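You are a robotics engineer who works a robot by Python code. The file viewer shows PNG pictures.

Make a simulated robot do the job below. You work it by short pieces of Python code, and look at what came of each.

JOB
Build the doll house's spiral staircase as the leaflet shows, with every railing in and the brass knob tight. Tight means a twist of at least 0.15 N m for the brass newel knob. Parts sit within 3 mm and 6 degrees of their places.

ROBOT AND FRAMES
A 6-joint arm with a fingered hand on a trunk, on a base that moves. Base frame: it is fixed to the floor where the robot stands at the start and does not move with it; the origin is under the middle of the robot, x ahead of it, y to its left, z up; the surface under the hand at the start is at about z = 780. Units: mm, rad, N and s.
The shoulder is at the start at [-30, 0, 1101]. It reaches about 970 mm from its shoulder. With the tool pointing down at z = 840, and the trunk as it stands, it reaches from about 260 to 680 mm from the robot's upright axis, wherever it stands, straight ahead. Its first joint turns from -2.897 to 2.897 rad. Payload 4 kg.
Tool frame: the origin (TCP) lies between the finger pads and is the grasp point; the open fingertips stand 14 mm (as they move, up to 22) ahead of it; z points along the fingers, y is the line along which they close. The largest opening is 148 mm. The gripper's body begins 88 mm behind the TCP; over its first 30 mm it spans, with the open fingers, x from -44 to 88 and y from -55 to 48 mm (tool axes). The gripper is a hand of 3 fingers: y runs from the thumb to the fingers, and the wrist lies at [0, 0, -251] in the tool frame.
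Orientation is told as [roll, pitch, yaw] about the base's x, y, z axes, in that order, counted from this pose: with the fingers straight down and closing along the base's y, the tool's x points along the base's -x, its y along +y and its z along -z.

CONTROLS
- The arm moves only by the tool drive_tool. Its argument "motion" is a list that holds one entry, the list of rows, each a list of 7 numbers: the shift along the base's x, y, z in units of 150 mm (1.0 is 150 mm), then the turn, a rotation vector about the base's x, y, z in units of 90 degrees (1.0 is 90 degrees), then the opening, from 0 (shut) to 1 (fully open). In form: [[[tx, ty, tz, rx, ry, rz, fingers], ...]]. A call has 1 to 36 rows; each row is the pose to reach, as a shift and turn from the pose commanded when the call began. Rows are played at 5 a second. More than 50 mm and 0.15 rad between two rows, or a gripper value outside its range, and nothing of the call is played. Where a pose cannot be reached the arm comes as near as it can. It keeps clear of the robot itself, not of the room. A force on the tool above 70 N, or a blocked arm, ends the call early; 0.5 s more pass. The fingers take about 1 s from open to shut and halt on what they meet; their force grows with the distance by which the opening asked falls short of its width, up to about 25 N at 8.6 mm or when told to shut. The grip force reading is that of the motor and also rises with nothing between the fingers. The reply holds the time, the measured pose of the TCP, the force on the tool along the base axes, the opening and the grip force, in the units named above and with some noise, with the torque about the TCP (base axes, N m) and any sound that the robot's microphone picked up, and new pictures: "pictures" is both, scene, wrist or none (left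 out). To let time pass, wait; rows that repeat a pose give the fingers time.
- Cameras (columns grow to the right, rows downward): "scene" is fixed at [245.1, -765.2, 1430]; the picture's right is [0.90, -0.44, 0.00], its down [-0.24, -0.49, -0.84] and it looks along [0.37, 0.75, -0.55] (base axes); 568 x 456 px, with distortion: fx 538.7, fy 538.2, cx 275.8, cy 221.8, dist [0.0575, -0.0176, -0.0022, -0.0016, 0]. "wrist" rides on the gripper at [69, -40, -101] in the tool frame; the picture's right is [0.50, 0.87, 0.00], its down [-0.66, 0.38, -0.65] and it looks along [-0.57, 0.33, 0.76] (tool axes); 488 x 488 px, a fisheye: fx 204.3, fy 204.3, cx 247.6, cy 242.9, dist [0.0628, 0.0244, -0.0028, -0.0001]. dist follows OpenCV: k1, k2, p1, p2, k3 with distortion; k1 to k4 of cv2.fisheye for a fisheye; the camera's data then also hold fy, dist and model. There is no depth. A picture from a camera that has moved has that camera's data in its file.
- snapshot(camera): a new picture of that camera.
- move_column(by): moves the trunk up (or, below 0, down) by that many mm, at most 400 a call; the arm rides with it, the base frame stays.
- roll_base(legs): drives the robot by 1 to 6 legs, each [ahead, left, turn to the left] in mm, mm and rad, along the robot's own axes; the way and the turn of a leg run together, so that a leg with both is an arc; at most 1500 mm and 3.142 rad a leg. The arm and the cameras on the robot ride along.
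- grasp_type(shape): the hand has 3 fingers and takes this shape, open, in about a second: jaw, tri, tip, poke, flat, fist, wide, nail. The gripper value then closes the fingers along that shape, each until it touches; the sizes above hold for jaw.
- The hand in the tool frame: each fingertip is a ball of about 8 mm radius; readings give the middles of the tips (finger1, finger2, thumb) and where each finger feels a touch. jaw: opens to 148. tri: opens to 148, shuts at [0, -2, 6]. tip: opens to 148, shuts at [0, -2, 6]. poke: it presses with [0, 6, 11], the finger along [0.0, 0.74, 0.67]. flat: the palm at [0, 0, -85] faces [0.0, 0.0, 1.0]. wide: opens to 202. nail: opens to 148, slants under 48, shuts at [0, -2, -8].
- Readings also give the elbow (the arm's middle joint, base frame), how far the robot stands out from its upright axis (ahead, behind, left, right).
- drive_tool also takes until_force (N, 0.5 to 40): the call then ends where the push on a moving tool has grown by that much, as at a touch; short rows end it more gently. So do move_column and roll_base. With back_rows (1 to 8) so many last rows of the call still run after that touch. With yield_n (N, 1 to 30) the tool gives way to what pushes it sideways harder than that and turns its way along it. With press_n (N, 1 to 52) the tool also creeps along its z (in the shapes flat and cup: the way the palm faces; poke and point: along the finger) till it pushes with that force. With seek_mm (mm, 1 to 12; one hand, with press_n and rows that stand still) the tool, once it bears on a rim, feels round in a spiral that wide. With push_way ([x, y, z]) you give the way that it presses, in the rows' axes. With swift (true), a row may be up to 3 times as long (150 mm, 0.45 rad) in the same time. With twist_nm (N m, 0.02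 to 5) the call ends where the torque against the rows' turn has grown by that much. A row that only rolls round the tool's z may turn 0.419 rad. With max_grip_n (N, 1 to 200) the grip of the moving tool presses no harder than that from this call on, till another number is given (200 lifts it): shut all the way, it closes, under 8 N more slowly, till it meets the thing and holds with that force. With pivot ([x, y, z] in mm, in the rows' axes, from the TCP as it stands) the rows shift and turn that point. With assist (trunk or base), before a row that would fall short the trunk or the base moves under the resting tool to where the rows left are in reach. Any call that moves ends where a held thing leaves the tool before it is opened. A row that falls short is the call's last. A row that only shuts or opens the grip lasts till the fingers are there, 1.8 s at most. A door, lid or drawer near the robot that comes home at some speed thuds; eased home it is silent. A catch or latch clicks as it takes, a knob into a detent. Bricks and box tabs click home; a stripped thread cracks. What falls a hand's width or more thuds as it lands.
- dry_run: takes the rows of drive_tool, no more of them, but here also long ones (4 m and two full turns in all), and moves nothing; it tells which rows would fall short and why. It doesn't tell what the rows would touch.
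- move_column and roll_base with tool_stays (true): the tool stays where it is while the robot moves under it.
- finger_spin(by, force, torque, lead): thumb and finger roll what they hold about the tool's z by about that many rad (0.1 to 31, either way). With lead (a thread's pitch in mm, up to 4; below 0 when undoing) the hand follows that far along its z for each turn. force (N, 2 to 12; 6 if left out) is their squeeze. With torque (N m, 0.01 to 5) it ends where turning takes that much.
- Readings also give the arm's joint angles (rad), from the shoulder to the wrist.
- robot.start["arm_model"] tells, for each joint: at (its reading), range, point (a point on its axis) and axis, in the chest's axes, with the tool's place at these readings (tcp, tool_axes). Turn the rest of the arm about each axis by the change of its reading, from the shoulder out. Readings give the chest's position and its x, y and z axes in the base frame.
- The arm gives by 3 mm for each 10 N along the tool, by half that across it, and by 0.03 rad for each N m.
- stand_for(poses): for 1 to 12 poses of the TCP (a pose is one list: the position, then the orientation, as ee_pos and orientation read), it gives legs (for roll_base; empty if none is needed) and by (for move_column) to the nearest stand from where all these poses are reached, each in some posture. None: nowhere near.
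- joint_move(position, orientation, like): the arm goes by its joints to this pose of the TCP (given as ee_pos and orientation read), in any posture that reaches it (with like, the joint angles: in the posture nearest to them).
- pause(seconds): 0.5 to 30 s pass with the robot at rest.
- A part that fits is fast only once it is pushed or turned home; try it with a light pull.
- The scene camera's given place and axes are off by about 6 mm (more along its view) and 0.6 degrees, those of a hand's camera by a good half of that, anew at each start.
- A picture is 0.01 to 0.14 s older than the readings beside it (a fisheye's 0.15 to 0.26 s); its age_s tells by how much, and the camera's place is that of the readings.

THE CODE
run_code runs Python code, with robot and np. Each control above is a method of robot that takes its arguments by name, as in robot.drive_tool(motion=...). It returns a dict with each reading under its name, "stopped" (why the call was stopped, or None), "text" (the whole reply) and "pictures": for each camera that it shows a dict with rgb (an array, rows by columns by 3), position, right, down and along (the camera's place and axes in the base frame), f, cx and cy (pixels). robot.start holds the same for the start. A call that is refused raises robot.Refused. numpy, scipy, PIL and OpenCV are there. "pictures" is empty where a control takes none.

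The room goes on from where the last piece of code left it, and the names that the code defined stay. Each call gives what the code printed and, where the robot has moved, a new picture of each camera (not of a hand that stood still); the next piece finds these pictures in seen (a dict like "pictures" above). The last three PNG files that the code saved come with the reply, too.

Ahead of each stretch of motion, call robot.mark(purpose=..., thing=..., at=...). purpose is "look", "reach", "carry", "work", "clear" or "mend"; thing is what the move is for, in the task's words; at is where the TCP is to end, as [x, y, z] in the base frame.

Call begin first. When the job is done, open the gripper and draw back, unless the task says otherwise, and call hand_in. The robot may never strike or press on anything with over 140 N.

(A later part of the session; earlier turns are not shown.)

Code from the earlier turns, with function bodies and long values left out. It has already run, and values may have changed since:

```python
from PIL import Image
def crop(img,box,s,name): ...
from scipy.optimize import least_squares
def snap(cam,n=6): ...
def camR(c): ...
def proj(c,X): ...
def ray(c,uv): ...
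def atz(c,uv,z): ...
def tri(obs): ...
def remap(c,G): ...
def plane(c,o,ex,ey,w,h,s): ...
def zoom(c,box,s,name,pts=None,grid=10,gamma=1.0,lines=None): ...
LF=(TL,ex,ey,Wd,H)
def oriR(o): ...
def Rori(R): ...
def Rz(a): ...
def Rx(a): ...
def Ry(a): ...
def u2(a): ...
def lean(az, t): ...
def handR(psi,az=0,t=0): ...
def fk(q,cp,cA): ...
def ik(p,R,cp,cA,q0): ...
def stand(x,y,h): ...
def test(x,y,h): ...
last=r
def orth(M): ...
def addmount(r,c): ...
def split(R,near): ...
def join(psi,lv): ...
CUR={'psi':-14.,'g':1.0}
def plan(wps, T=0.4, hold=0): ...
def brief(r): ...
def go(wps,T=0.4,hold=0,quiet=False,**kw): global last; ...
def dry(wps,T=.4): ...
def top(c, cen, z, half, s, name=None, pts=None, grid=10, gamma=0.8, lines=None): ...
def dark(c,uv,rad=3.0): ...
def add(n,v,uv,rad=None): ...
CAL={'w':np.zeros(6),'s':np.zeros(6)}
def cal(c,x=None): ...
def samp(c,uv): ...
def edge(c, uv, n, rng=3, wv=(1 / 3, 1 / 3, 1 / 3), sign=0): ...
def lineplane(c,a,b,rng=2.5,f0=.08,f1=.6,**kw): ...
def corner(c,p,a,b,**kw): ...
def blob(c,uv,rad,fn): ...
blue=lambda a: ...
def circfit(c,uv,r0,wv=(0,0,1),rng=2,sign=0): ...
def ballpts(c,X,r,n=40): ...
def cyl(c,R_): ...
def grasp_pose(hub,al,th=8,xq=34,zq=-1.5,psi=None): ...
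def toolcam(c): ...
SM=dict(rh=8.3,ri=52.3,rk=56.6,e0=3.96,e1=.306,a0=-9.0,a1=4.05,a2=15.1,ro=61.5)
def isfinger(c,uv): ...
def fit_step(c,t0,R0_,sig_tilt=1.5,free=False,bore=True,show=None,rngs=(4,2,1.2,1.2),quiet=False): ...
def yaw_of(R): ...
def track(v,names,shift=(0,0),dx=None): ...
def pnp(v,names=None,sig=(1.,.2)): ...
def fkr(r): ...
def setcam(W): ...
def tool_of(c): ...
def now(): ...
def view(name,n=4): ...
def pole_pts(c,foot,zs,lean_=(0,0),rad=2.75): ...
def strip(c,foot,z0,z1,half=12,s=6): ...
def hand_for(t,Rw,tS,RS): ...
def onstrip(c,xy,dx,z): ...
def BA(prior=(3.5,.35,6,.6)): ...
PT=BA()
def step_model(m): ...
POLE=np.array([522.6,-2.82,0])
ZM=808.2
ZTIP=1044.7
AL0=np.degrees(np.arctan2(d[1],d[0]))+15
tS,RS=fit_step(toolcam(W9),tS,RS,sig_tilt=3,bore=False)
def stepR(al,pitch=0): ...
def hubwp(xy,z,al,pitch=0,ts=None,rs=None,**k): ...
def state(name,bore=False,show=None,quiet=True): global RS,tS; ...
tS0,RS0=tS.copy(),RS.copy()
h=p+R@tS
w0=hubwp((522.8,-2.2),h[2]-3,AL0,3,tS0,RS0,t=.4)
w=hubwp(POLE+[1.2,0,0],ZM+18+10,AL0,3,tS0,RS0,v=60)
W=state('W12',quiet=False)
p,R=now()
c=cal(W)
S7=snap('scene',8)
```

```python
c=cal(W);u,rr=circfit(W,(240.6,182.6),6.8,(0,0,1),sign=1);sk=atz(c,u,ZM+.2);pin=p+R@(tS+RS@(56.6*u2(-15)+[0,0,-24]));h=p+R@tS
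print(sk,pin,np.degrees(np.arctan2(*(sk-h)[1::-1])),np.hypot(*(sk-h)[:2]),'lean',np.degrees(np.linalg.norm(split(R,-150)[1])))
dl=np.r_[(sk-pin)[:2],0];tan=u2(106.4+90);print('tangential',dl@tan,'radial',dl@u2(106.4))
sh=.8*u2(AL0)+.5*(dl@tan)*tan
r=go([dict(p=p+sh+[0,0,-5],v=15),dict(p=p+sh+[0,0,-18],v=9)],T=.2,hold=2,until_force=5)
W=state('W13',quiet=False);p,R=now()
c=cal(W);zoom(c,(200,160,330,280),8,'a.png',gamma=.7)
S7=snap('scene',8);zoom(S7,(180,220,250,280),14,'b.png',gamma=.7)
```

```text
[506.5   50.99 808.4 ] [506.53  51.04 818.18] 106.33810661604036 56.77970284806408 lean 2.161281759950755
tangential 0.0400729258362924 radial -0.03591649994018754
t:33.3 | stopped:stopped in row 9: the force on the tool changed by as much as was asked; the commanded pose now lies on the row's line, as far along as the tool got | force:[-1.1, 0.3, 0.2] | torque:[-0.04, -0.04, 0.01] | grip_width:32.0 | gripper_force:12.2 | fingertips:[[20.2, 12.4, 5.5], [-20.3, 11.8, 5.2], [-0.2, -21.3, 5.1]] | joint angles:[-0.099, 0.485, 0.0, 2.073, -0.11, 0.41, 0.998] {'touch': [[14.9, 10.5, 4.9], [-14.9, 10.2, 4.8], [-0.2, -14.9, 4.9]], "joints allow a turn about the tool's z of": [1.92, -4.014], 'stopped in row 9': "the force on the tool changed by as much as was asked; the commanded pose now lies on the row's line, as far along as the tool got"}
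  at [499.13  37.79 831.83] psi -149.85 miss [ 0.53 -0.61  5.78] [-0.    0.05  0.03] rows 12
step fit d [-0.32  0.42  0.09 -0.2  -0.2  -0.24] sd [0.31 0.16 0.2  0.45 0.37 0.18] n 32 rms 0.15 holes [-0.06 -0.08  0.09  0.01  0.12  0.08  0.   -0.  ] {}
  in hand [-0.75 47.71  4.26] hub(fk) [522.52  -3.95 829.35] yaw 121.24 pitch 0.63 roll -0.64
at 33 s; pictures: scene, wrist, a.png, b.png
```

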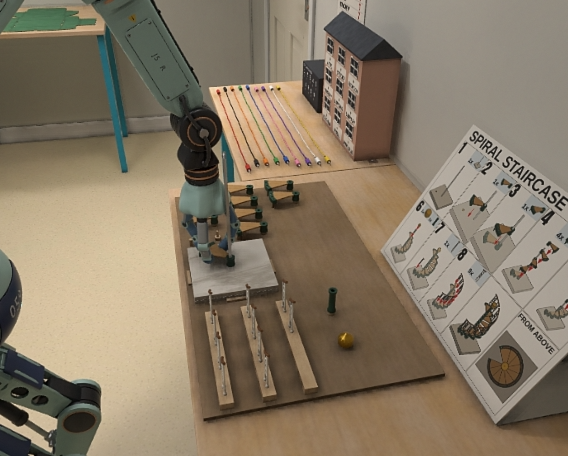

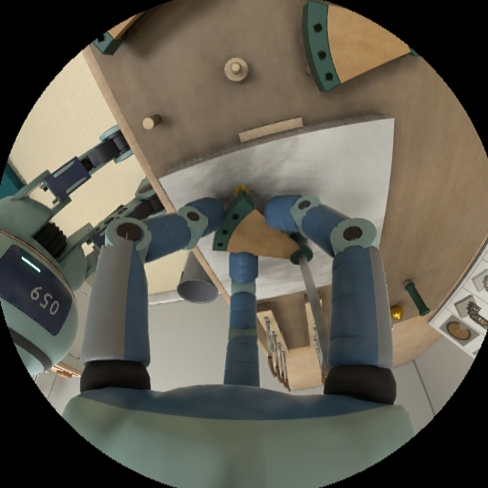

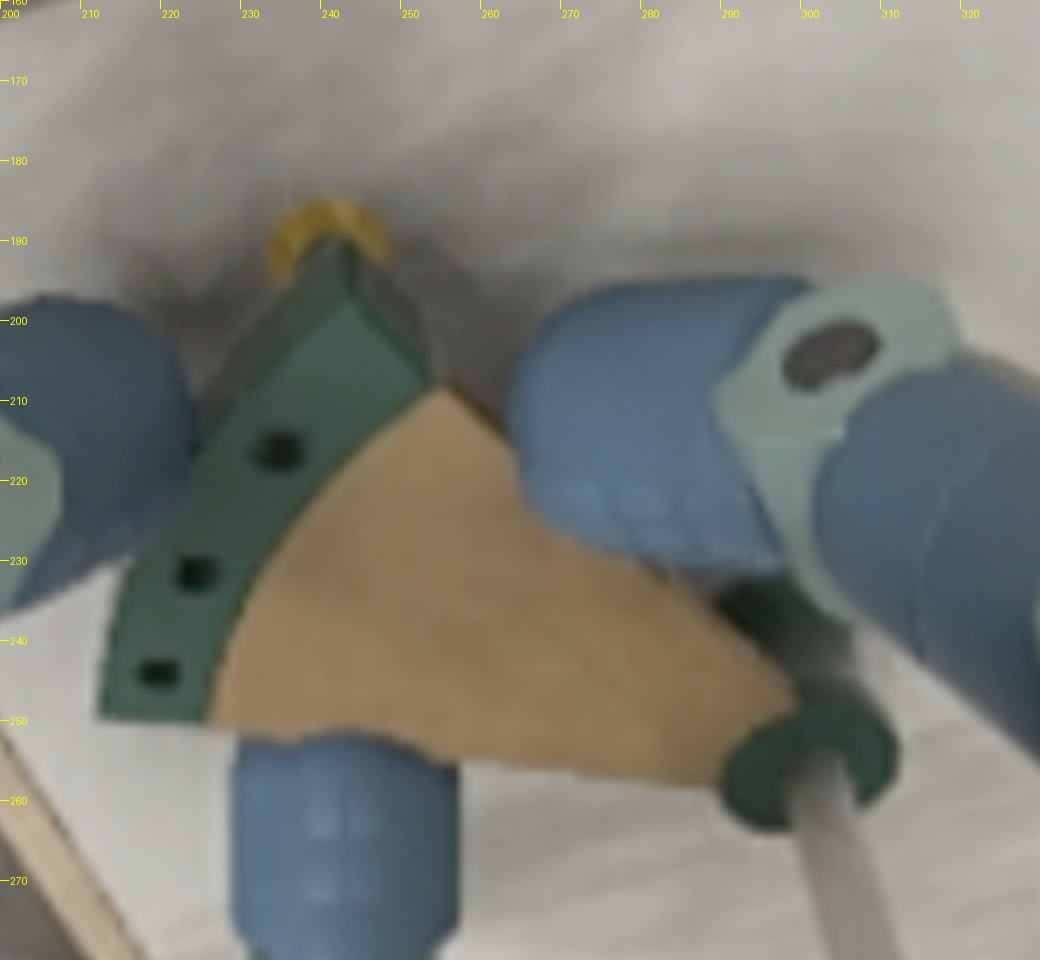

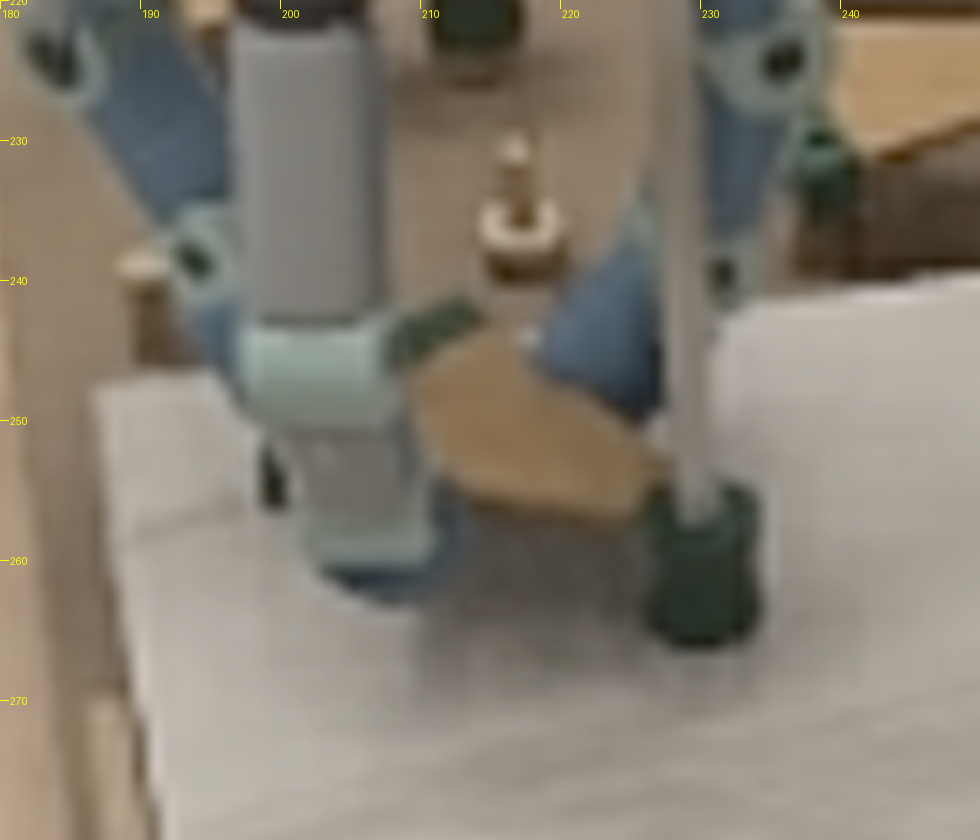

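```python
robot.mark(purpose='work',thing='first step of the staircase',at=(p-[0,0,4]).round(1).tolist())
r=go([dict(p=p+[-.4,.3,-6],v=6)],T=.2,hold=2,until_force=10);print(r['text'])
W=state('W14',quiet=False);p,R=now()
c=cal(W);zoom(c,(200,160,330,280),8,'a.png',gamma=.7)
S7=snap('scene',8);c=cal(S7);ring=lambda z:proj(c,[POLE+8.3*u2(a)+[0,0,z] for a in range(0,361,15)])
zoom(S7,(210,240,250,275),24,'b.png',gamma=.7,lines=[ring(ZM),ring(ZM+18)])
```

```text
t:35.2 | force:[0.1, 0.3, 1.8] | torque:[-0.03, -0.01, -0.04] | grip_width:33.6 | gripper_force:14.9 | fingertips:[[19.4, 12.0, 4.2], [-20.3, 11.8, 5.2], [0.5, -20.0, 4.5]] | joint angles:[-0.099, 0.497, 0.0, 2.075, -0.113, 0.394, 1.002] {'mean force': [0.58, -0.11, 2.73], 'touch': [[14.8, 10.4, 3.8], [-14.7, 11.0, 4.3], [0.4, -15.4, 3.3]], "joints allow a turn about the tool's z of": [1.92, -4.014]}
  at [498.64  38.02 826.35] psi -149.88 miss [-0.09 -0.08  0.52] [ 0.01 -0.13 -0.03] rows 9
t: 35.2
ee_pos: [496.1, 38.2, 824.8]
orientation: [0.039, 0.003, -2.613]
force: [0.1, 0.3, 1.8]
mean force: [0.58, -0.11, 2.73]
torque: [-0.03, -0.01, -0.04]
grip_width: 33.6
gripper_force: 14.9
shape: jaw
fingertips: [[19.4, 12.0, 4.2], [-20.3, 11.8, 5.2], [0.5, -20.0, 4.5]]
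touch: [[14.8, 10.4, 3.8], [-14.7, 11.0, 4.3], [0.4, -15.4, 3.3]]
joint angles: [-0.099, 0.497, 0.0, 2.075, -0.113, 0.394, 1.002]
elbow: [315.8, 66.8, 1377.4]
joints allow a turn about the tool's z of: [1.92, -4.014]
trunk travel left (down, up): [-253.0, 64.0]
robot x, y, heading: [91.4, 103.3, -0.243]
stands out: [470.0, 291.0, 355.0, 260.0]
chest position: [37.6, 115.9, 1106.6]
chest axes: [[0.9589, -0.2395, -0.1521], [0.2423, 0.9702, 0.0], [0.1476, -0.0368, 0.9884]]
step fit d [ 0.56  0.08 -2.13 -0.62  1.08  0.39] sd [0.34 0.15 0.21 0.45 0.35 0.17] n 32 rms 0.16 holes [-0.05 -0.16  0.16  0.09  0.06  0.03  0.   -0.  ] {}
  in hand [-0.18 47.79  2.13] hub(fk) [522.49  -3.46 826.05] yaw 121.58 pitch -0.51 roll -1.37
at 35 s; pictures: scene, wrist, a.png, b.png
```

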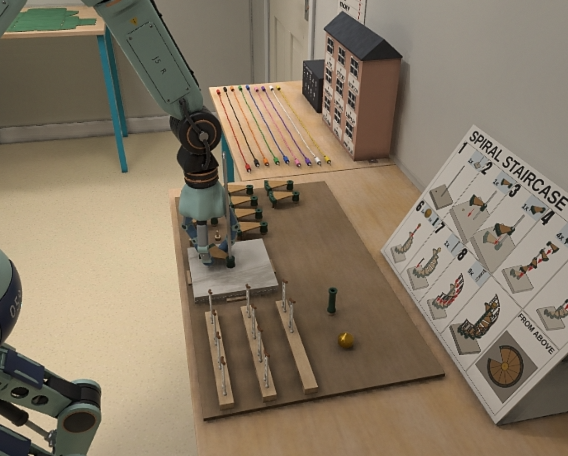

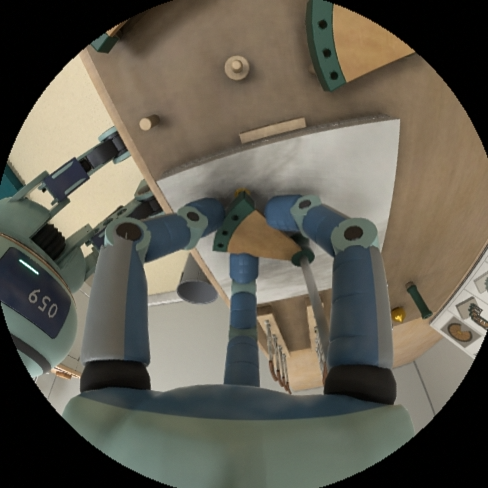

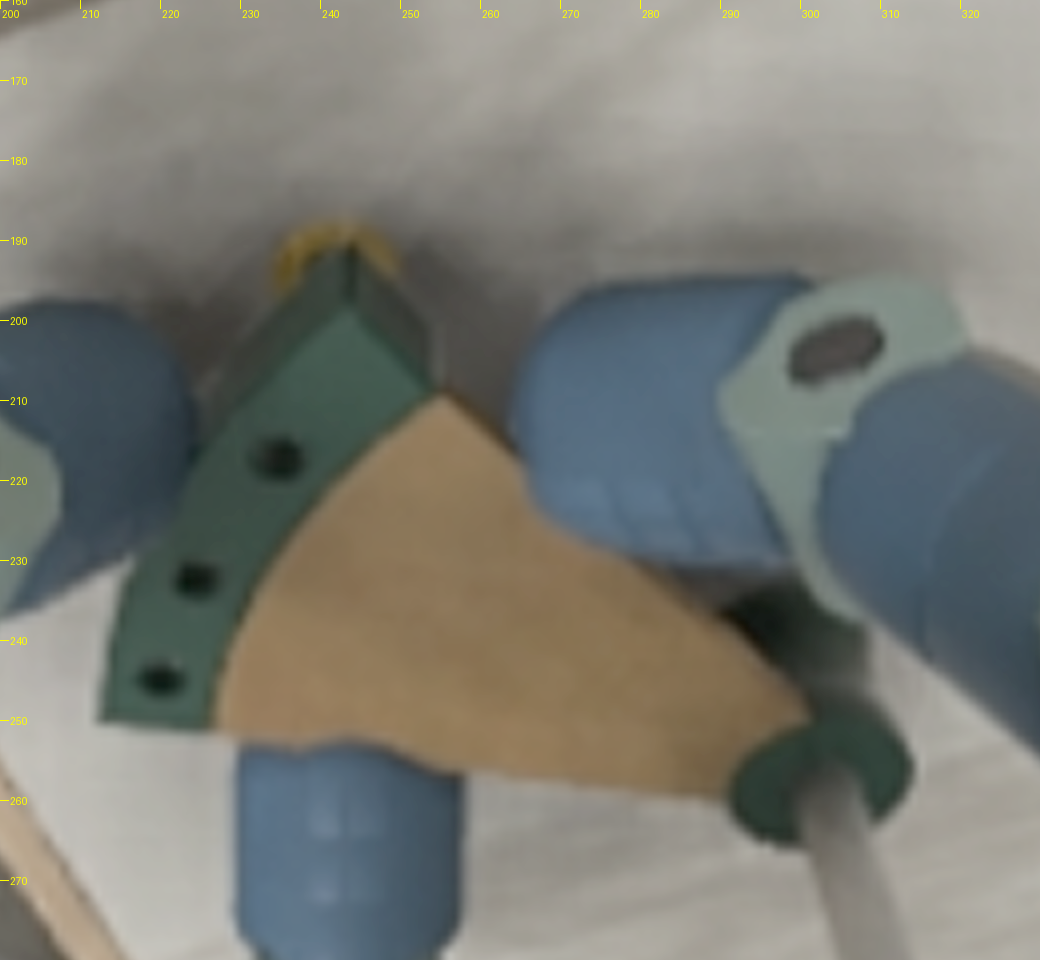

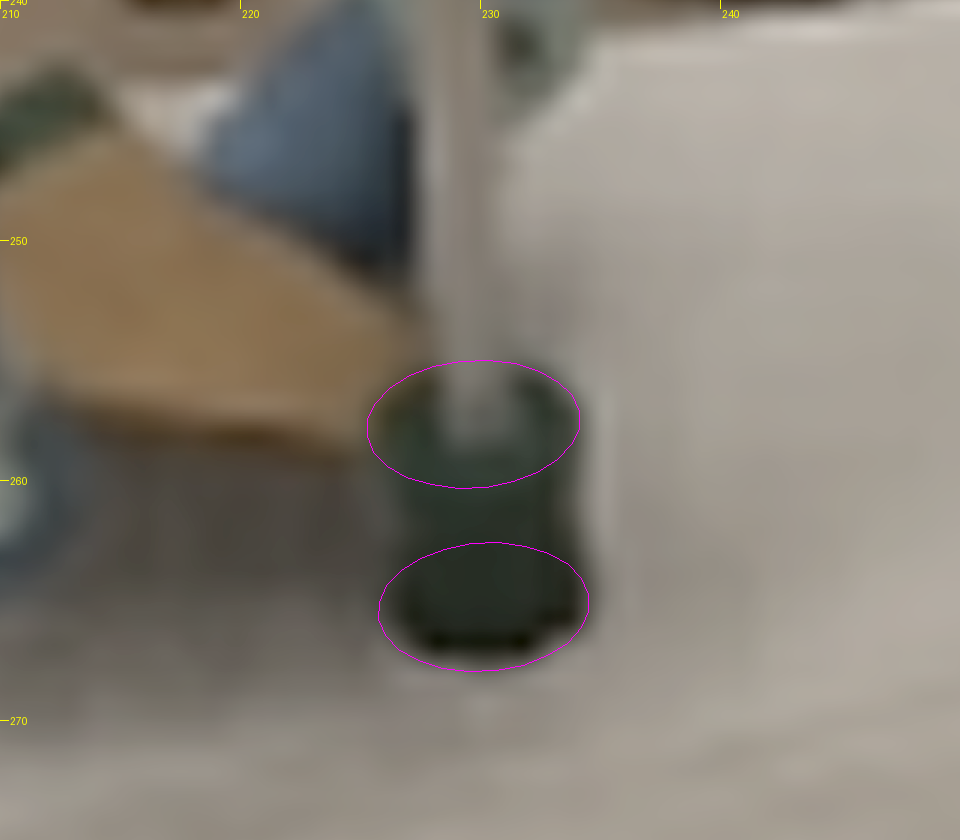

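```python
from scipy.spatial import cKDTree
def step_cloud(h,al):
    P_=[r_*u2(al+a)+[0,0,z] for r_ in np.arange(8,62,4.) for a in np.linspace(-20,20,9) for z in((0,-9) if r_>52 else (0,))]
    P_+=[8.3*u2(a)+[0,0,z] for a in range(0,360,45) for z in(0,-9,-18)]
    return np.array(P_)+h
OBS={'pole':np.array([POLE+3*u2(a)+[0,0,z] for z in np.arange(808,1046,3.) for a in range(0,360,90)])}
OBS['s0']=step_cloud(POLE+[0,0,ZM+18],AL0)
ex_,ey_=u2(-13.45),u2(76.55)
HUBS={f'{r_}{j+1}':PT['A2c']+i*96.2*ex_+(j-1)*55.0*ey_ for i,r_ in enumerate('ABC') for j in range(4 if i<2 else 2)}
for k in HUBS:
    if k+'c' in PT: print(k,PT[k+'c']-HUBS[k]);HUBS[k]=np.r_[PT[k+'c'][:2],815.0]
    if k!='A1': OBS[k]=step_cloud(HUBS[k],166.5)
TL,lx,ly,LW,LH=LF
OBS['leaflet']=np.array([TL+a*lx+b*ly for a in np.linspace(0,LW,30) for b in np.linspace(0,LH,22)])
OBS['rails']=np.array([PT['k00']+(10+61.5*i)*ex_+b*ey_+[0,0,z] for i in range(3) for b in np.arange(0,200,8) for z in(20,45,66)])
OBS['sleeve']=np.array([[633,-187,z] for z in range(800,850,6)])
def hand_spheres(g):
    r_=max(8,g*74+8);S=[]
    for a in(30,150,270):
        kn=np.array([42+.36*r_,-38.]);tp=np.array([r_,5.]);bs=np.array([37,-85.])
        for t in np.linspace(0,1,5): q=tp+(kn-tp)*t;S.append((*(q[0]*u2(a))[:2],q[1],9.5+2*t))
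        for t in(.33,.66,1): q=kn+(bs-kn)*t;S.append((*(q[0]*u2(a))[:2],q[1],11.5))
    for a in range(0,360,30):
        for z,rr in((-100,36),(-120,32),(-145,22),(-170,22),(-195,32)): S.append((*(rr*u2(a))[:2],z,12))
    S+=[(0,0,-251,62),(74,-43,-107,24),(52,-30,-115,12)];return np.array(S)
def clear(out,skip=(),held=None):
    res={};ts=np.linspace(0,len(out)-1,4*len(out))
    for k,cl in OBS.items():
        if k in skip: continue
        tr=cKDTree(cl);best=(1e9,0)
        for t in ts:
            o=np.array([np.interp(t,np.arange(len(out)),out[:,j]) for j in range(8)]);R=join(o[3],o[4:7]);S=hand_spheres(o[7])
            if held is not None: S=np.r_[S,np.c_[held,np.zeros(len(held))]]
            d=(tr.query(o[:3]+S[:,:3]@R.T)[0]-S[:,3]).min()
            if d<best[0]: best=(d,t)
        if best[0]<25: res[k]=(round(float(best[0]),1),round(float(best[1]),1))
    return res
def joints(out):
    q=np.array(last['joint angles']);Q=[]
    for o in out: q,e=ik(o[:3],join(o[3],o[4:7]),np.array(last['chest position']),orth(np.array(last['chest axes'])),q);Q.append(np.r_[q,e])
    Q=np.array(Q);return 'J5 %.2f..%.2f J6min %.2f J7 %.2f..%.2f J4min %.2f err %.1f maxdq %.2f'%(Q[:,4].min(),Q[:,4].max(),np.abs(Q[:,5]).min(),Q[:,6].min(),Q[:,6].max(),Q[:,3].min(),Q[:,7].max(),np.abs(np.diff(Q[:,:7],axis=0)).max() if len(Q)>1 else 0)
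def check(wps,T=.4,**k):
    rows,out=plan(wps,T);print('rows',len(rows),clear(out,**k),joints(out))
LEAN=12
p,R=now();pg,Rg=grasp_pose(HUBS['A2'],166.5,LEAN,34,-.5)
wps=[dict(g=46,t=.5),dict(p=p+4*u2(AL0)+[0,0,24],v=70),dict(p=pg+[-4,-12,40],R=Rg,psi=-104),dict(p=pg+[0,0,17],v=90)]
CUR['g']=33/148
check(wps)
robot.mark(purpose='clear',thing='first step of the staircase',at=(p+4*u2(AL0)+[0,0,24]).round(1).tolist())
```

```text
A1 [0.22 0.15 0.07]
A2 [0. 0. 0.]
A3 [-0.39 -0.51  0.07]
B1 [1.68 0.56 0.11]
B2 [1.25 0.   0.1 ]
B3 [ 1.   -0.15  0.13]
B4 [ 0.77 -0.46  0.13]
C1 [ 28.01 106.91   0.05]
C2 [ 27.51 106.77   0.14]
rows 14 {'pole': (0.8, 0.0), 's0': (-0.4, 0.0), 'A2': (9.7, 13.0), 'A3': (14.0, 13.0)} J5 -0.76..-0.11 J6min 0.23 J7 0.89..1.17 J4min 2.08 err 0.0 maxdq 0.13
at 35 s; pictures: none, as the robot has not moved
```

```python
r=go([dict(g=46,t=.4),dict(p=p+4*u2(AL0)+[0,0,24],v=70)],T=.2)
robot.mark(purpose='reach',thing='second step of the staircase',at=pg.round(1).tolist())
r=go([dict(p=pg+[-4,-12,40],R=Rg,psi=-104),dict(p=pg+[0,0,17],v=90)],hold=1)
W=view('W15');t,Rs=fit_step(cal(W),HUBS['A2'],Rz(166.5),sig_tilt=.3,show='a.png');print(t,yaw_of(Rs))
t0,R0s=fit_step(cal(W),POLE+[0,0,ZM+18],Rz(AL0),sig_tilt=1,bore=False,show='b.png');print(t0,yaw_of(R0s))
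S7=snap('scene',8);c=cal(S7)
zoom(S7,(190,235,250,275),20,'c.png',gamma=.7,lines=[ring(ZM),ring(ZM+18)],pts=proj(c,POLE+[0,0,ZM+18]+step_model(SM)[3]@Rz(AL0).T))
```

```text
t:36.9 | force:[0.9, 0.8, 0.8] | torque:[0.0, -0.02, 0.01] | grip_width:46.1 | gripper_force:0.0 | fingertips:[[25.8, 15.7, 6.0], [-26.6, 14.9, 6.1], [-0.2, -31.2, 6.3]] | joint angles:[-0.108, 0.44, 0.0, 2.089, -0.103, 0.442, 1.0] {"joints allow a turn about the tool's z of": [1.92, -4.014]}
  at [494.73  42.25 848.29] psi -149.90 miss [-1.82  0.82 -2.06] [ 0.09  0.27 -0.02] rows 5
t:39.4 | force:[0.0, -0.1, 0.1] | torque:[0.01, 0.01, 0.03] | grip_width:46.5 | gripper_force:0.0 | fingertips:[[27.5, 14.8, 6.4], [-26.6, 14.9, 6.1], [-0.2, -31.2, 6.3]] | joint angles:[-0.454, 0.456, 0.0, 2.189, -0.754, 0.225, 1.157] {"joints allow a turn about the tool's z of": [1.92, -4.189]}
  at [506.96 179.23 835.86] psi -103.31 miss [0.73 0.16 1.21] [ 0.04 -0.11  0.19] rows 11
step fit d [ 0.26  1.48  0.07 -0.3  -0.19  0.35] sd [0.15 0.19 0.21 0.27 0.22 0.16] n 48 rms 0.11 holes [-0.14 -0.09  0.09  0.01  0.14 -0.01  0.04 -0.02] {}
[553.22 169.34 815.07] 166.8496520849719
step fit d [ 0.15  0.27 -0.75 -0.33  1.06 -0.  ] sd [0.31 1.4  0.51 0.46 0.24 0.31] n 34 rms 0.13 holes [ 0.06  2.68 -0.29 -0.14  0.   -0.4   0.    0.  ] {}
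[522.75  -2.55 825.45] 121.38811008546375
at 39 s; pictures: scene, wrist, a.png, b.png, c.png
```

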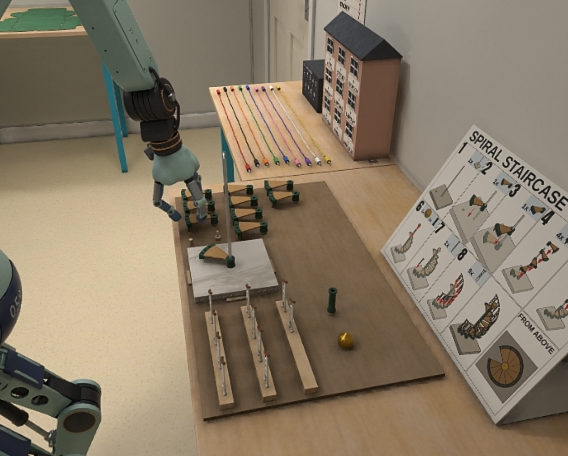

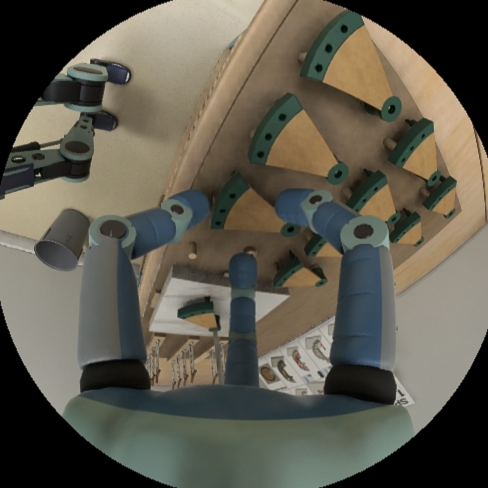

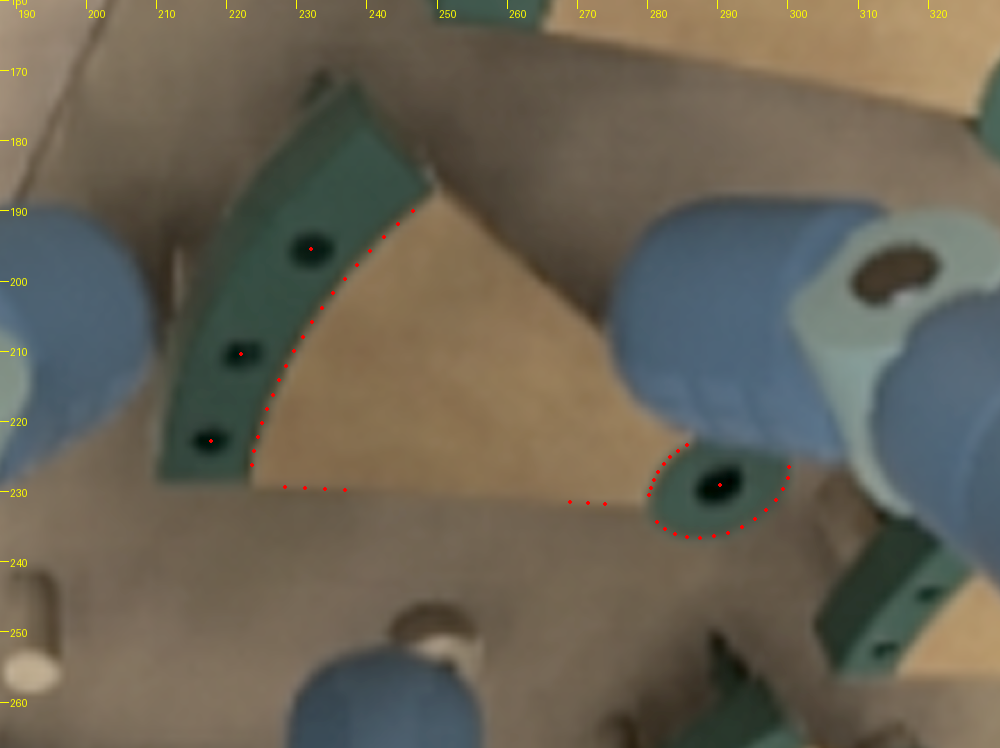

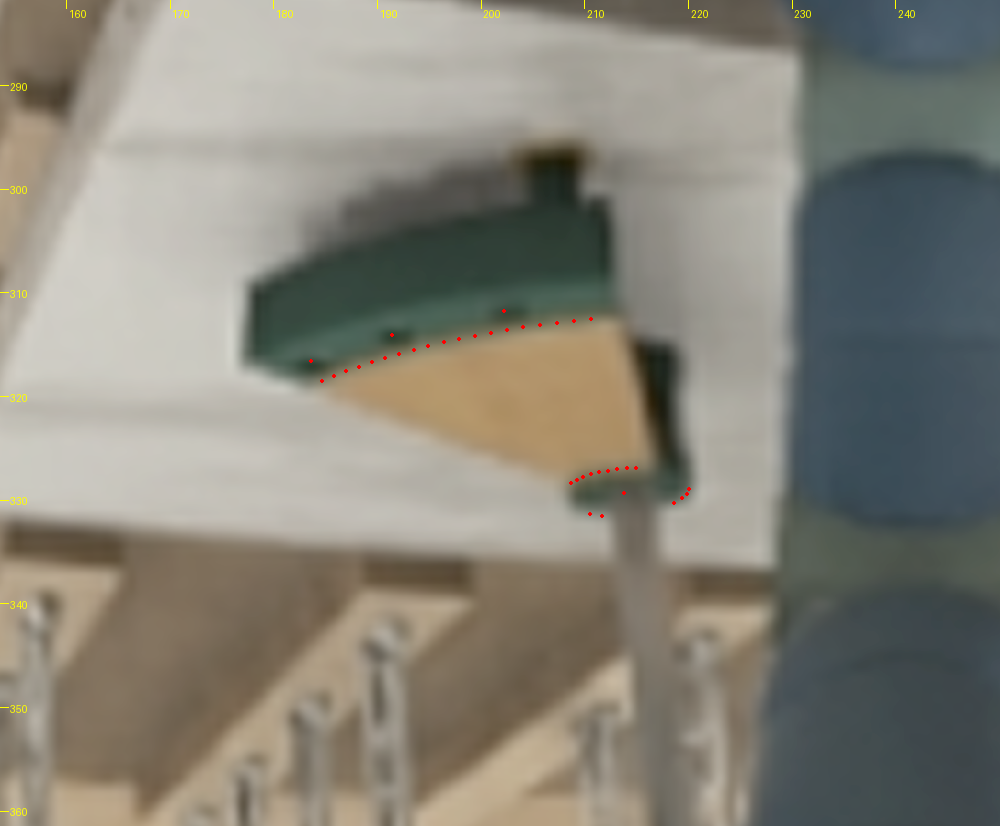

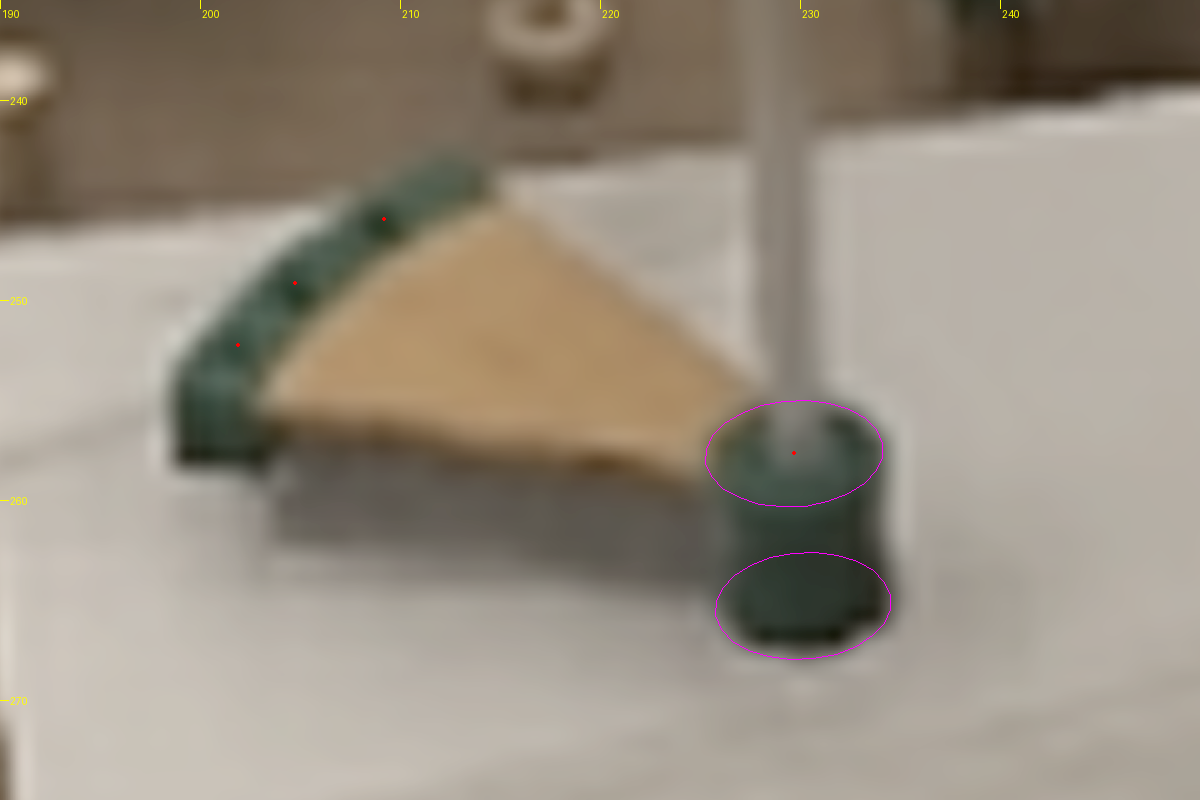

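```python
MC=[PT[f'm{i}'] for i in range(4)]
def occluded(c,X,clouds,rad=5):
    if not len(clouds): return np.zeros(len(X),bool)
    o=np.zeros(len(X),bool);C=np.concatenate(clouds)-c['position'];dC=np.linalg.norm(C,axis=1)
    for i,x in enumerate(X):
        d=x-c['position'];L=np.linalg.norm(d);d/=L;a=C@d;o[i]=((dC**2-a**2<rad**2)&(a<L-2)&(a>0)).any()
    return o
def localize(W,ztop,show=None,sig=(.8,.08)):
    # world minus fk, from the marble's edges and the pole
    x=np.zeros(6);cl=[v for k,v in OBS.items() if k[0]=='s' and k!='sleeve' or k[0]=='R']
    E=[];Tn=[]
    for i in range(4):
        a,b=MC[i],MC[(i+1)%4]
        for t in np.linspace(.04,.96,20): E.append(a+(b-a)*t);Tn.append((b-a)/np.linalg.norm(b-a))
    E=np.array(E);Tn=np.array(Tn);c=cal(W);p,R=tool_of(W)
    held=[(step_cloud(np.zeros(3),0)@RS.T+tS)@R.T+p] if HOLD[0]=='step' else []
    S=hand_spheres(CUR['g']);fing=[S[:24,:3]@R.T+p]
    okE=~occluded(c,E,cl+held+[OBS['pole']],6)&~occluded(c,E,fing,15)
    Q=np.array([POLE+[0,0,z] for z in np.arange(ztop+6,ZTIP-14,4.)]);okQ=~occluded(c,Q,cl+held,7)&~occluded(c,Q,fing,15.5)
    for rng in(3,1.5):
        c=cal(W,CAL['w']+x);uv=proj(c,E);tv=proj(c,E+.2*Tn)-uv;n=np.stack([-tv[:,1],tv[:,0]],1);n/=np.linalg.norm(n,axis=1)[:,None]
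        n*=np.sign(((uv-proj(c,E+.01*(POLE+[0,0,ZM]-E)))*n).sum(1))[:,None]
        o,s_=edge(W,uv,n,rng,(0,0,1),-1);q=uv+o[:,None]*n;ok=okE&(s_>15)
        _,pu,pn,w=pole_pts(c,POLE,Q[:,2],rad=2.95)
        o1,s1=edge(W,pu+w[:,None]*pn,pn,min(rng,1.8),(1,0,0));o2,s2=edge(W,pu-w[:,None]*pn,pn,min(rng,1.8),(1,0,0));pq=pu+(o1+o2)[:,None]/2*pn;okp=okQ&(s1>6)&(s2>6)&(np.abs(o1-o2)<.9)&(w>1.5)
        def f(x):
            c=cal(W,CAL['w']+x);return np.r_[((proj(c,E)-q)*n).sum(1)*ok/.45,((proj(c,Q)-pq)*pn).sum(1)*okp/.3,x/np.repeat(sig,3)]
        s=least_squares(f,x,loss='soft_l1');x=s.x
    c1=cal(W,CAL['w']+x);c0=cal(W);X=POLE+[0,0,min(ZTIP,p[2]-10)];Xf=c0['position']+camR(c0).T@(camR(c1)@(X-c1['position']))
    print('  pole in fk frame',Xf,'n',ok.sum(),okp.sum(),'x',x)
    if show:
        P_=np.r_[proj(c1,E)[ok],proj(c1,Q)[okp]];lo=P_.min(0)-15;hi=P_.max(0)+np.array([40,70]);zoom(W,(lo[0],lo[1],hi[0],hi[1]),1000/(hi-lo).max(),show,pts=P_,gamma=.8)
    return Xf
HOLD=['step']
def grip_step(k,name,t,Rs):
    global tS,RS
    pg,Rg=grasp_pose(t,yaw_of(Rs),LEAN,34,-.5)
    go([dict(p=pg,R=Rg,v=50)],until_force=8,quiet=True)
    if last['stopped']: brief(last);raise RuntimeError('stopped')
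    go([dict(g=0)],T=.01,hold=1,max_grip_n=20);p,R=now();tS,RS=R.T@(t+[0,0,1]-p),R.T@Rs;OBS.pop(name,None)
    state(f'G{k}',bore=True)
ORD=['first','second','third','fourth','fifth','sixth','seventh','eighth','ninth','tenth']
BIAS=2.5
grip_step(1,'A2',t,Rs)
k=1;al=AL0+30*k;p,R=now()
wps=[dict(p=p+[0,0,30],v=70),hubwp(POLE+45*u2(95),ZTIP+26,al,BIAS,psi=-119),hubwp(POLE+[-.6,.3,0],ZTIP+24.5,al,BIAS,v=110)]
check(wps,held=step_cloud(np.zeros(3),0)@RS.T+tS)
```

```text
t:42.4 | force:[-0.5, 0.4, -0.7] | torque:[0.02, 0.03, 0.04] | grip_width:31.7 | gripper_force:19.9 | fingertips:[[20.7, 10.3, 5.2], [-19.2, 10.8, 5.6], [0.4, -20.3, 5.3]] | joint angles:[-0.452, 0.504, 0.0, 2.183, -0.899, 0.195, 1.304] {'mean force': [-0.24, 0.23, -0.12], 'touch': [[14.9, 9.4, 4.6], [-15.4, 8.9, 4.1], [0.0, -15.7, 5.8]], "joints allow a turn about the tool's z of": [1.745, -4.363]}
  at [507.44 179.9  817.66] psi -103.34 miss [ 0.09  0.09 -0.02] [-0.03  0.01  0.11] rows 3
  in hand [ 0.17 46.38  9.54] hub(fk) [553.55 169.15 818.07] yaw 168.09 pitch -1.77 roll 0.20
rows 13 {'pole': (6.2, 11.3), 'A3': (13.6, 0.5)} J5 -0.87..-0.07 J6min 0.20 J7 0.39..1.27 J4min 2.02 err 0.0 maxdq 0.16
at 42 s; pictures: scene, wrist
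```

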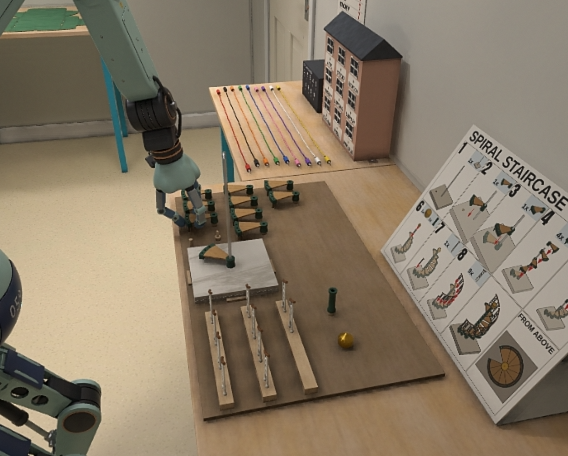

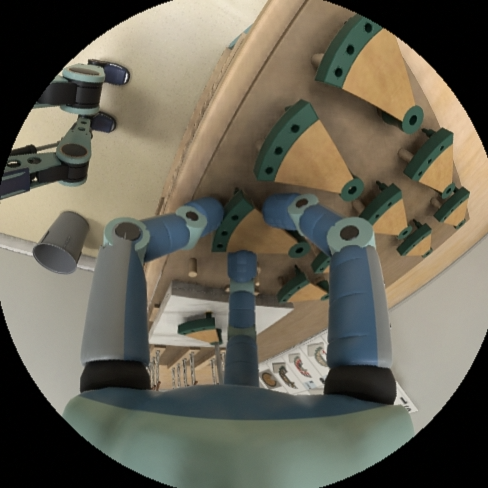

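```python
def mk(purpose,thing,p): robot.mark(purpose=purpose,thing=thing,at=np.round(p,1).tolist())
mk('carry',f'{ORD[k]} step of the staircase',wps[-1]['p'])
r=go(wps,hold=2)
W=state(f'T{k}',bore=True);tS0,RS0=tS.copy(),RS.copy()
PF=localize(W,ZM+18*k,'a.png');p,R=now();print('hub bottom',p+R@(tS+RS@[0,0,-18]))
def scene_strip(name,z0=1020,z1=1080,s=14,half=25):
    S=snap('scene',8);im=strip(cal(S),POLE,z0,z1,s=s,half=half);im=(255*(im/255.)**.6).astype(np.uint8);m=int(half*s);im[::5*s,m-4:m+4]=(255,0,0);im[::10,m]=(255,0,0);Image.fromarray(im).save(name);return S
S7=scene_strip('b.png')
```

```text
t:45.7 | force:[-0.2, 0.6, 0.0] | torque:[0.0, 0.02, -0.02] | grip_width:31.4 | gripper_force:19.5 | fingertips:[[19.6, 11.5, 4.6], [-19.7, 11.2, 4.6], [-0.7, -20.2, 4.1]] | joint angles:[-0.068, -0.044, 0.0, 2.018, -0.073, 0.89, 0.386] {'mean force': [-0.14, -0.18, -0.19], 'touch': [[14.8, 10.4, 5.1], [-15.0, 9.9, 4.9], [0.3, -14.8, 4.6]], "joints allow a turn about the tool's z of": [2.618, -3.316]}
  at [ 480.89   20.2  1071.66] psi -119.89 miss [-0.47 -0.58 -0.66] [-0.17  0.25  0.15] rows 15
  in hand [-0.99 47.52  9.46] hub(fk) [ 522.32   -4.76 1068.66] yaw 150.83 pitch 2.03 roll 0.13
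  pole in fk frame [ 522.56   -3.33 1044.63] n 75 34 x [-0.03 -0.21 -0.38 -0.05 -0.02 -0.06]
hub bottom [ 521.74   -4.49 1050.67]
at 46 s; pictures: scene, wrist, a.png, b.png
```

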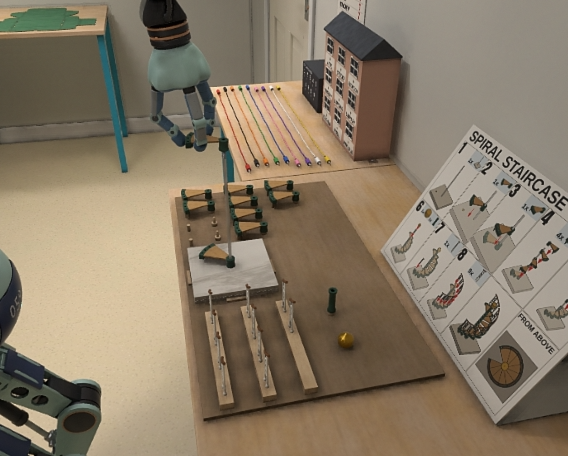

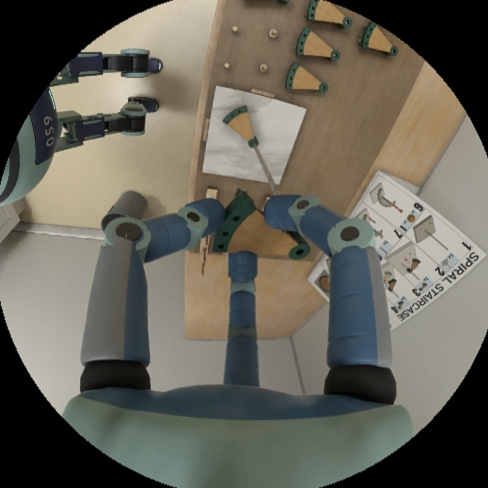

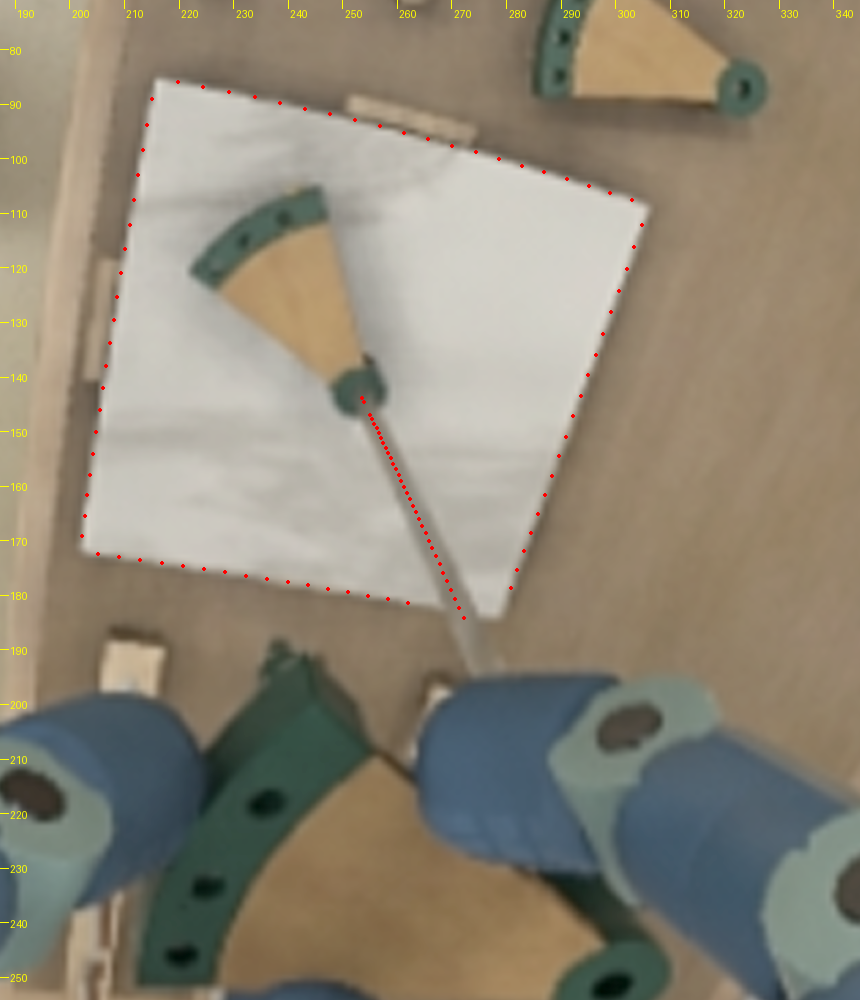

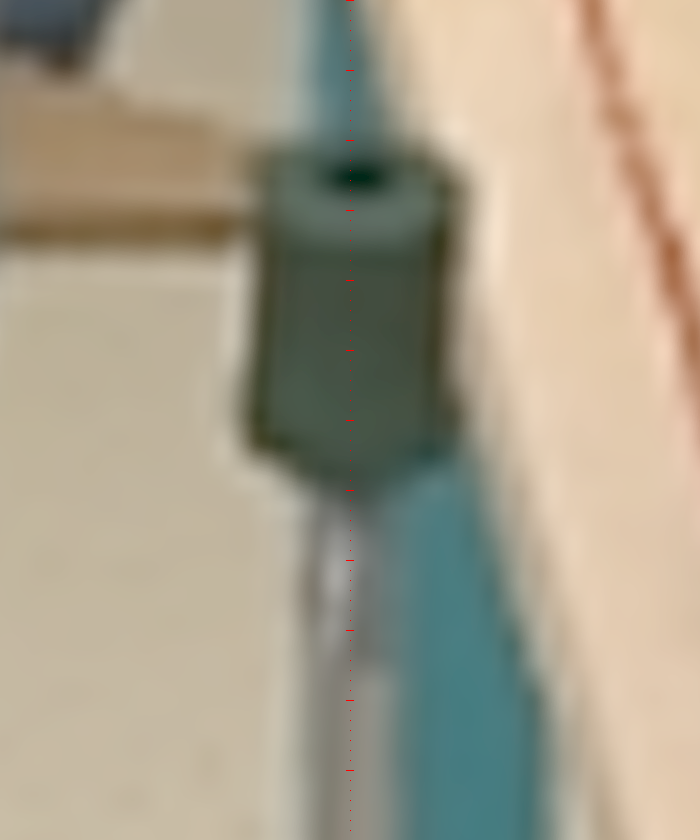

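```python
def thread(k,PF):
    al=AL0+30*k;b=.35*u2(al)
    r=go([hubwp(PF-b,ZTIP+21.5,al,BIAS,tS0,RS0,t=.4),hubwp(PF-b,ZTIP+14,al,BIAS,tS0,RS0,v=10),hubwp(PF,ZTIP-6,al,BIAS,tS0,RS0,v=22)],T=.2,hold=2,until_force=5)
    return state(f'U{k}')
mk('carry',f'{ORD[k]} step of the staircase',hubwp(PF,ZM+18*(k+1),al,BIAS)['p'])
W=thread(k,PF);PF2=localize(W,ZM+18*k)
```

```text
t:48.7 | force:[0.5, -0.5, -0.1] | torque:[-0.01, 0.01, -0.03] | grip_width:31.6 | gripper_force:20.1 | fingertips:[[19.6, 11.5, 4.6], [-19.8, 12.4, 5.1], [-0.7, -20.2, 4.1]] | joint angles:[-0.061, -0.005, 0.0, 2.059, -0.059, 0.812, 0.368] {'mean force': [0.32, -0.41, 0.27], 'touch': [[14.9, 11.3, 5.0], [-15.2, 9.8, 5.2], [0.2, -15.0, 4.6]], "joints allow a turn about the tool's z of": [2.618, -3.316]}
  at [ 481.75   20.86 1043.49] psi -119.51 miss [ 0.49 -0.17  1.4 ] [ 0.32 -0.29 -0.14] rows 14
  in hand [-0.87 47.8   8.85] hub(fk) [ 523.59   -3.76 1040.81] yaw 151.54 pitch 1.56 roll -0.72
  pole in fk frame [ 523.5    -3.64 1033.76] n 70 31 x [-0.81 -0.62 -0.48 -0.02  0.04  0.06]
at 49 s; pictures: scene, wrist
```

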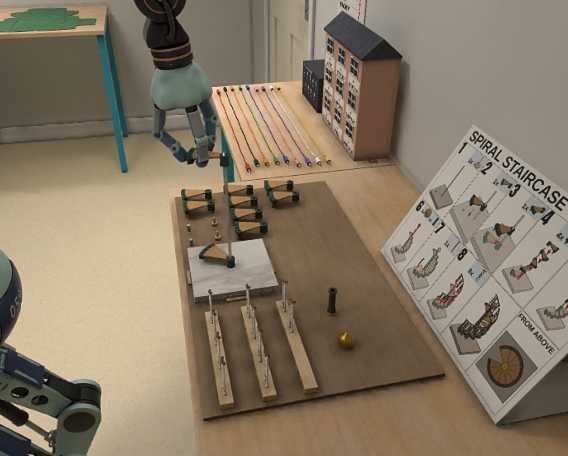

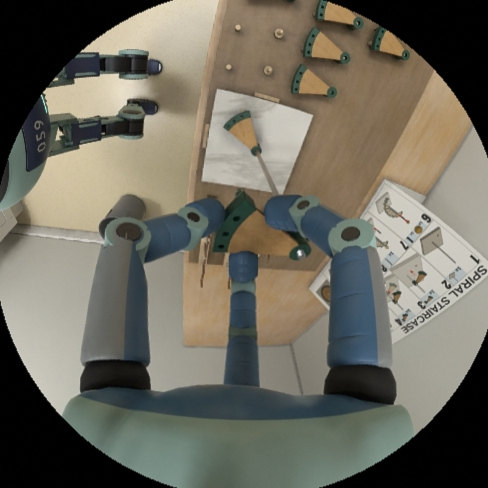

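```python
def slide(k,ff=(.5,0),above=10,uf=8):
    al=AL0+30*k;p,R=now();h=p+R@tS;zt=ZM+18*(k+1)+above
    r=go([dict(p=p+[ff[0],ff[1],zt-h[2]],v=100)],T=.2,hold=2,until_force=uf)
    return state(f'V{k}')
def pincheck(k,W,show='a.png'):
    al=AL0+30*k;p,R=now();h=p+R@tS;Rw=R@RS;c=cal(W)
    hm=h+Rw@[0,0,-9];pin=h+Rw@(56.6*u2(-15)+[0,0,-24]);zp=ZM+18*k
    H=np.array([np.r_[hm[:2],zp]+56.6*u2(al-30+a) for a in(-9,4.05,15)]);uv=proj(c,H);out=[]
    for u,X,a in zip(uv[:2],H,(-9,4.05)):
        q=dark(W,u,4.2);x=atz(c,q,zp);out.append((np.degrees(np.arctan2(*(x-hm)[1::-1]))-a+30-al+180)%360-180)
        print('   lower hole',(q-u),'r %.2f'%np.hypot(*(x-hm)[:2]),end='')
    dp=(np.degrees(np.arctan2(*(pin-hm)[1::-1]))+15-al+180)%360-180
    print('\n   lower step yaw err',np.round(out,2),'pin yaw err %.2f'%dp,'pin above %.1f'%(pin[2]-zp))
    zoom(c,(200,130,330,280),7,show,pts=np.r_[uv,proj(c,[pin])],gamma=.7);return np.mean(out)-dp
W=slide(k);dyaw=pincheck(k,W)
```

```text
t:56.7 | force:[0.4, 0.2, 0.2] | torque:[0.01, 0.0, 0.03] | grip_width:30.6 | gripper_force:20.0 | fingertips:[[19.2, 13.3, 5.4], [-19.8, 12.4, 5.1], [-0.4, -19.5, 4.3]] | joint angles:[-0.058, 0.372, 0.0, 2.206, -0.147, 0.293, 0.463] {'mean force': [-0.05, 0.05, -0.24], 'touch': [[14.5, 11.2, 4.4], [-15.6, 10.7, 5.0], [0.5, -15.3, 6.7]], "joints allow a turn about the tool's z of": [2.443, -3.491]}
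  at [481.08  21.43 856.72] psi -119.37 miss [-1.17  0.58 -0.16] [-0.01  0.18  0.13] rows 13
  in hand [-0.81 47.6   7.43] hub(fk) [522.66  -2.86 855.3 ] yaw 151.38 pitch -0.11 roll -0.50
   lower hole [-1.03  0.03] r 56.84   lower hole [-0.65  0.16] r 56.76
   lower step yaw err [0.63 0.41] pin yaw err -0.15 pin above 5.1
at 57 s; pictures: scene, wrist, a.png
```

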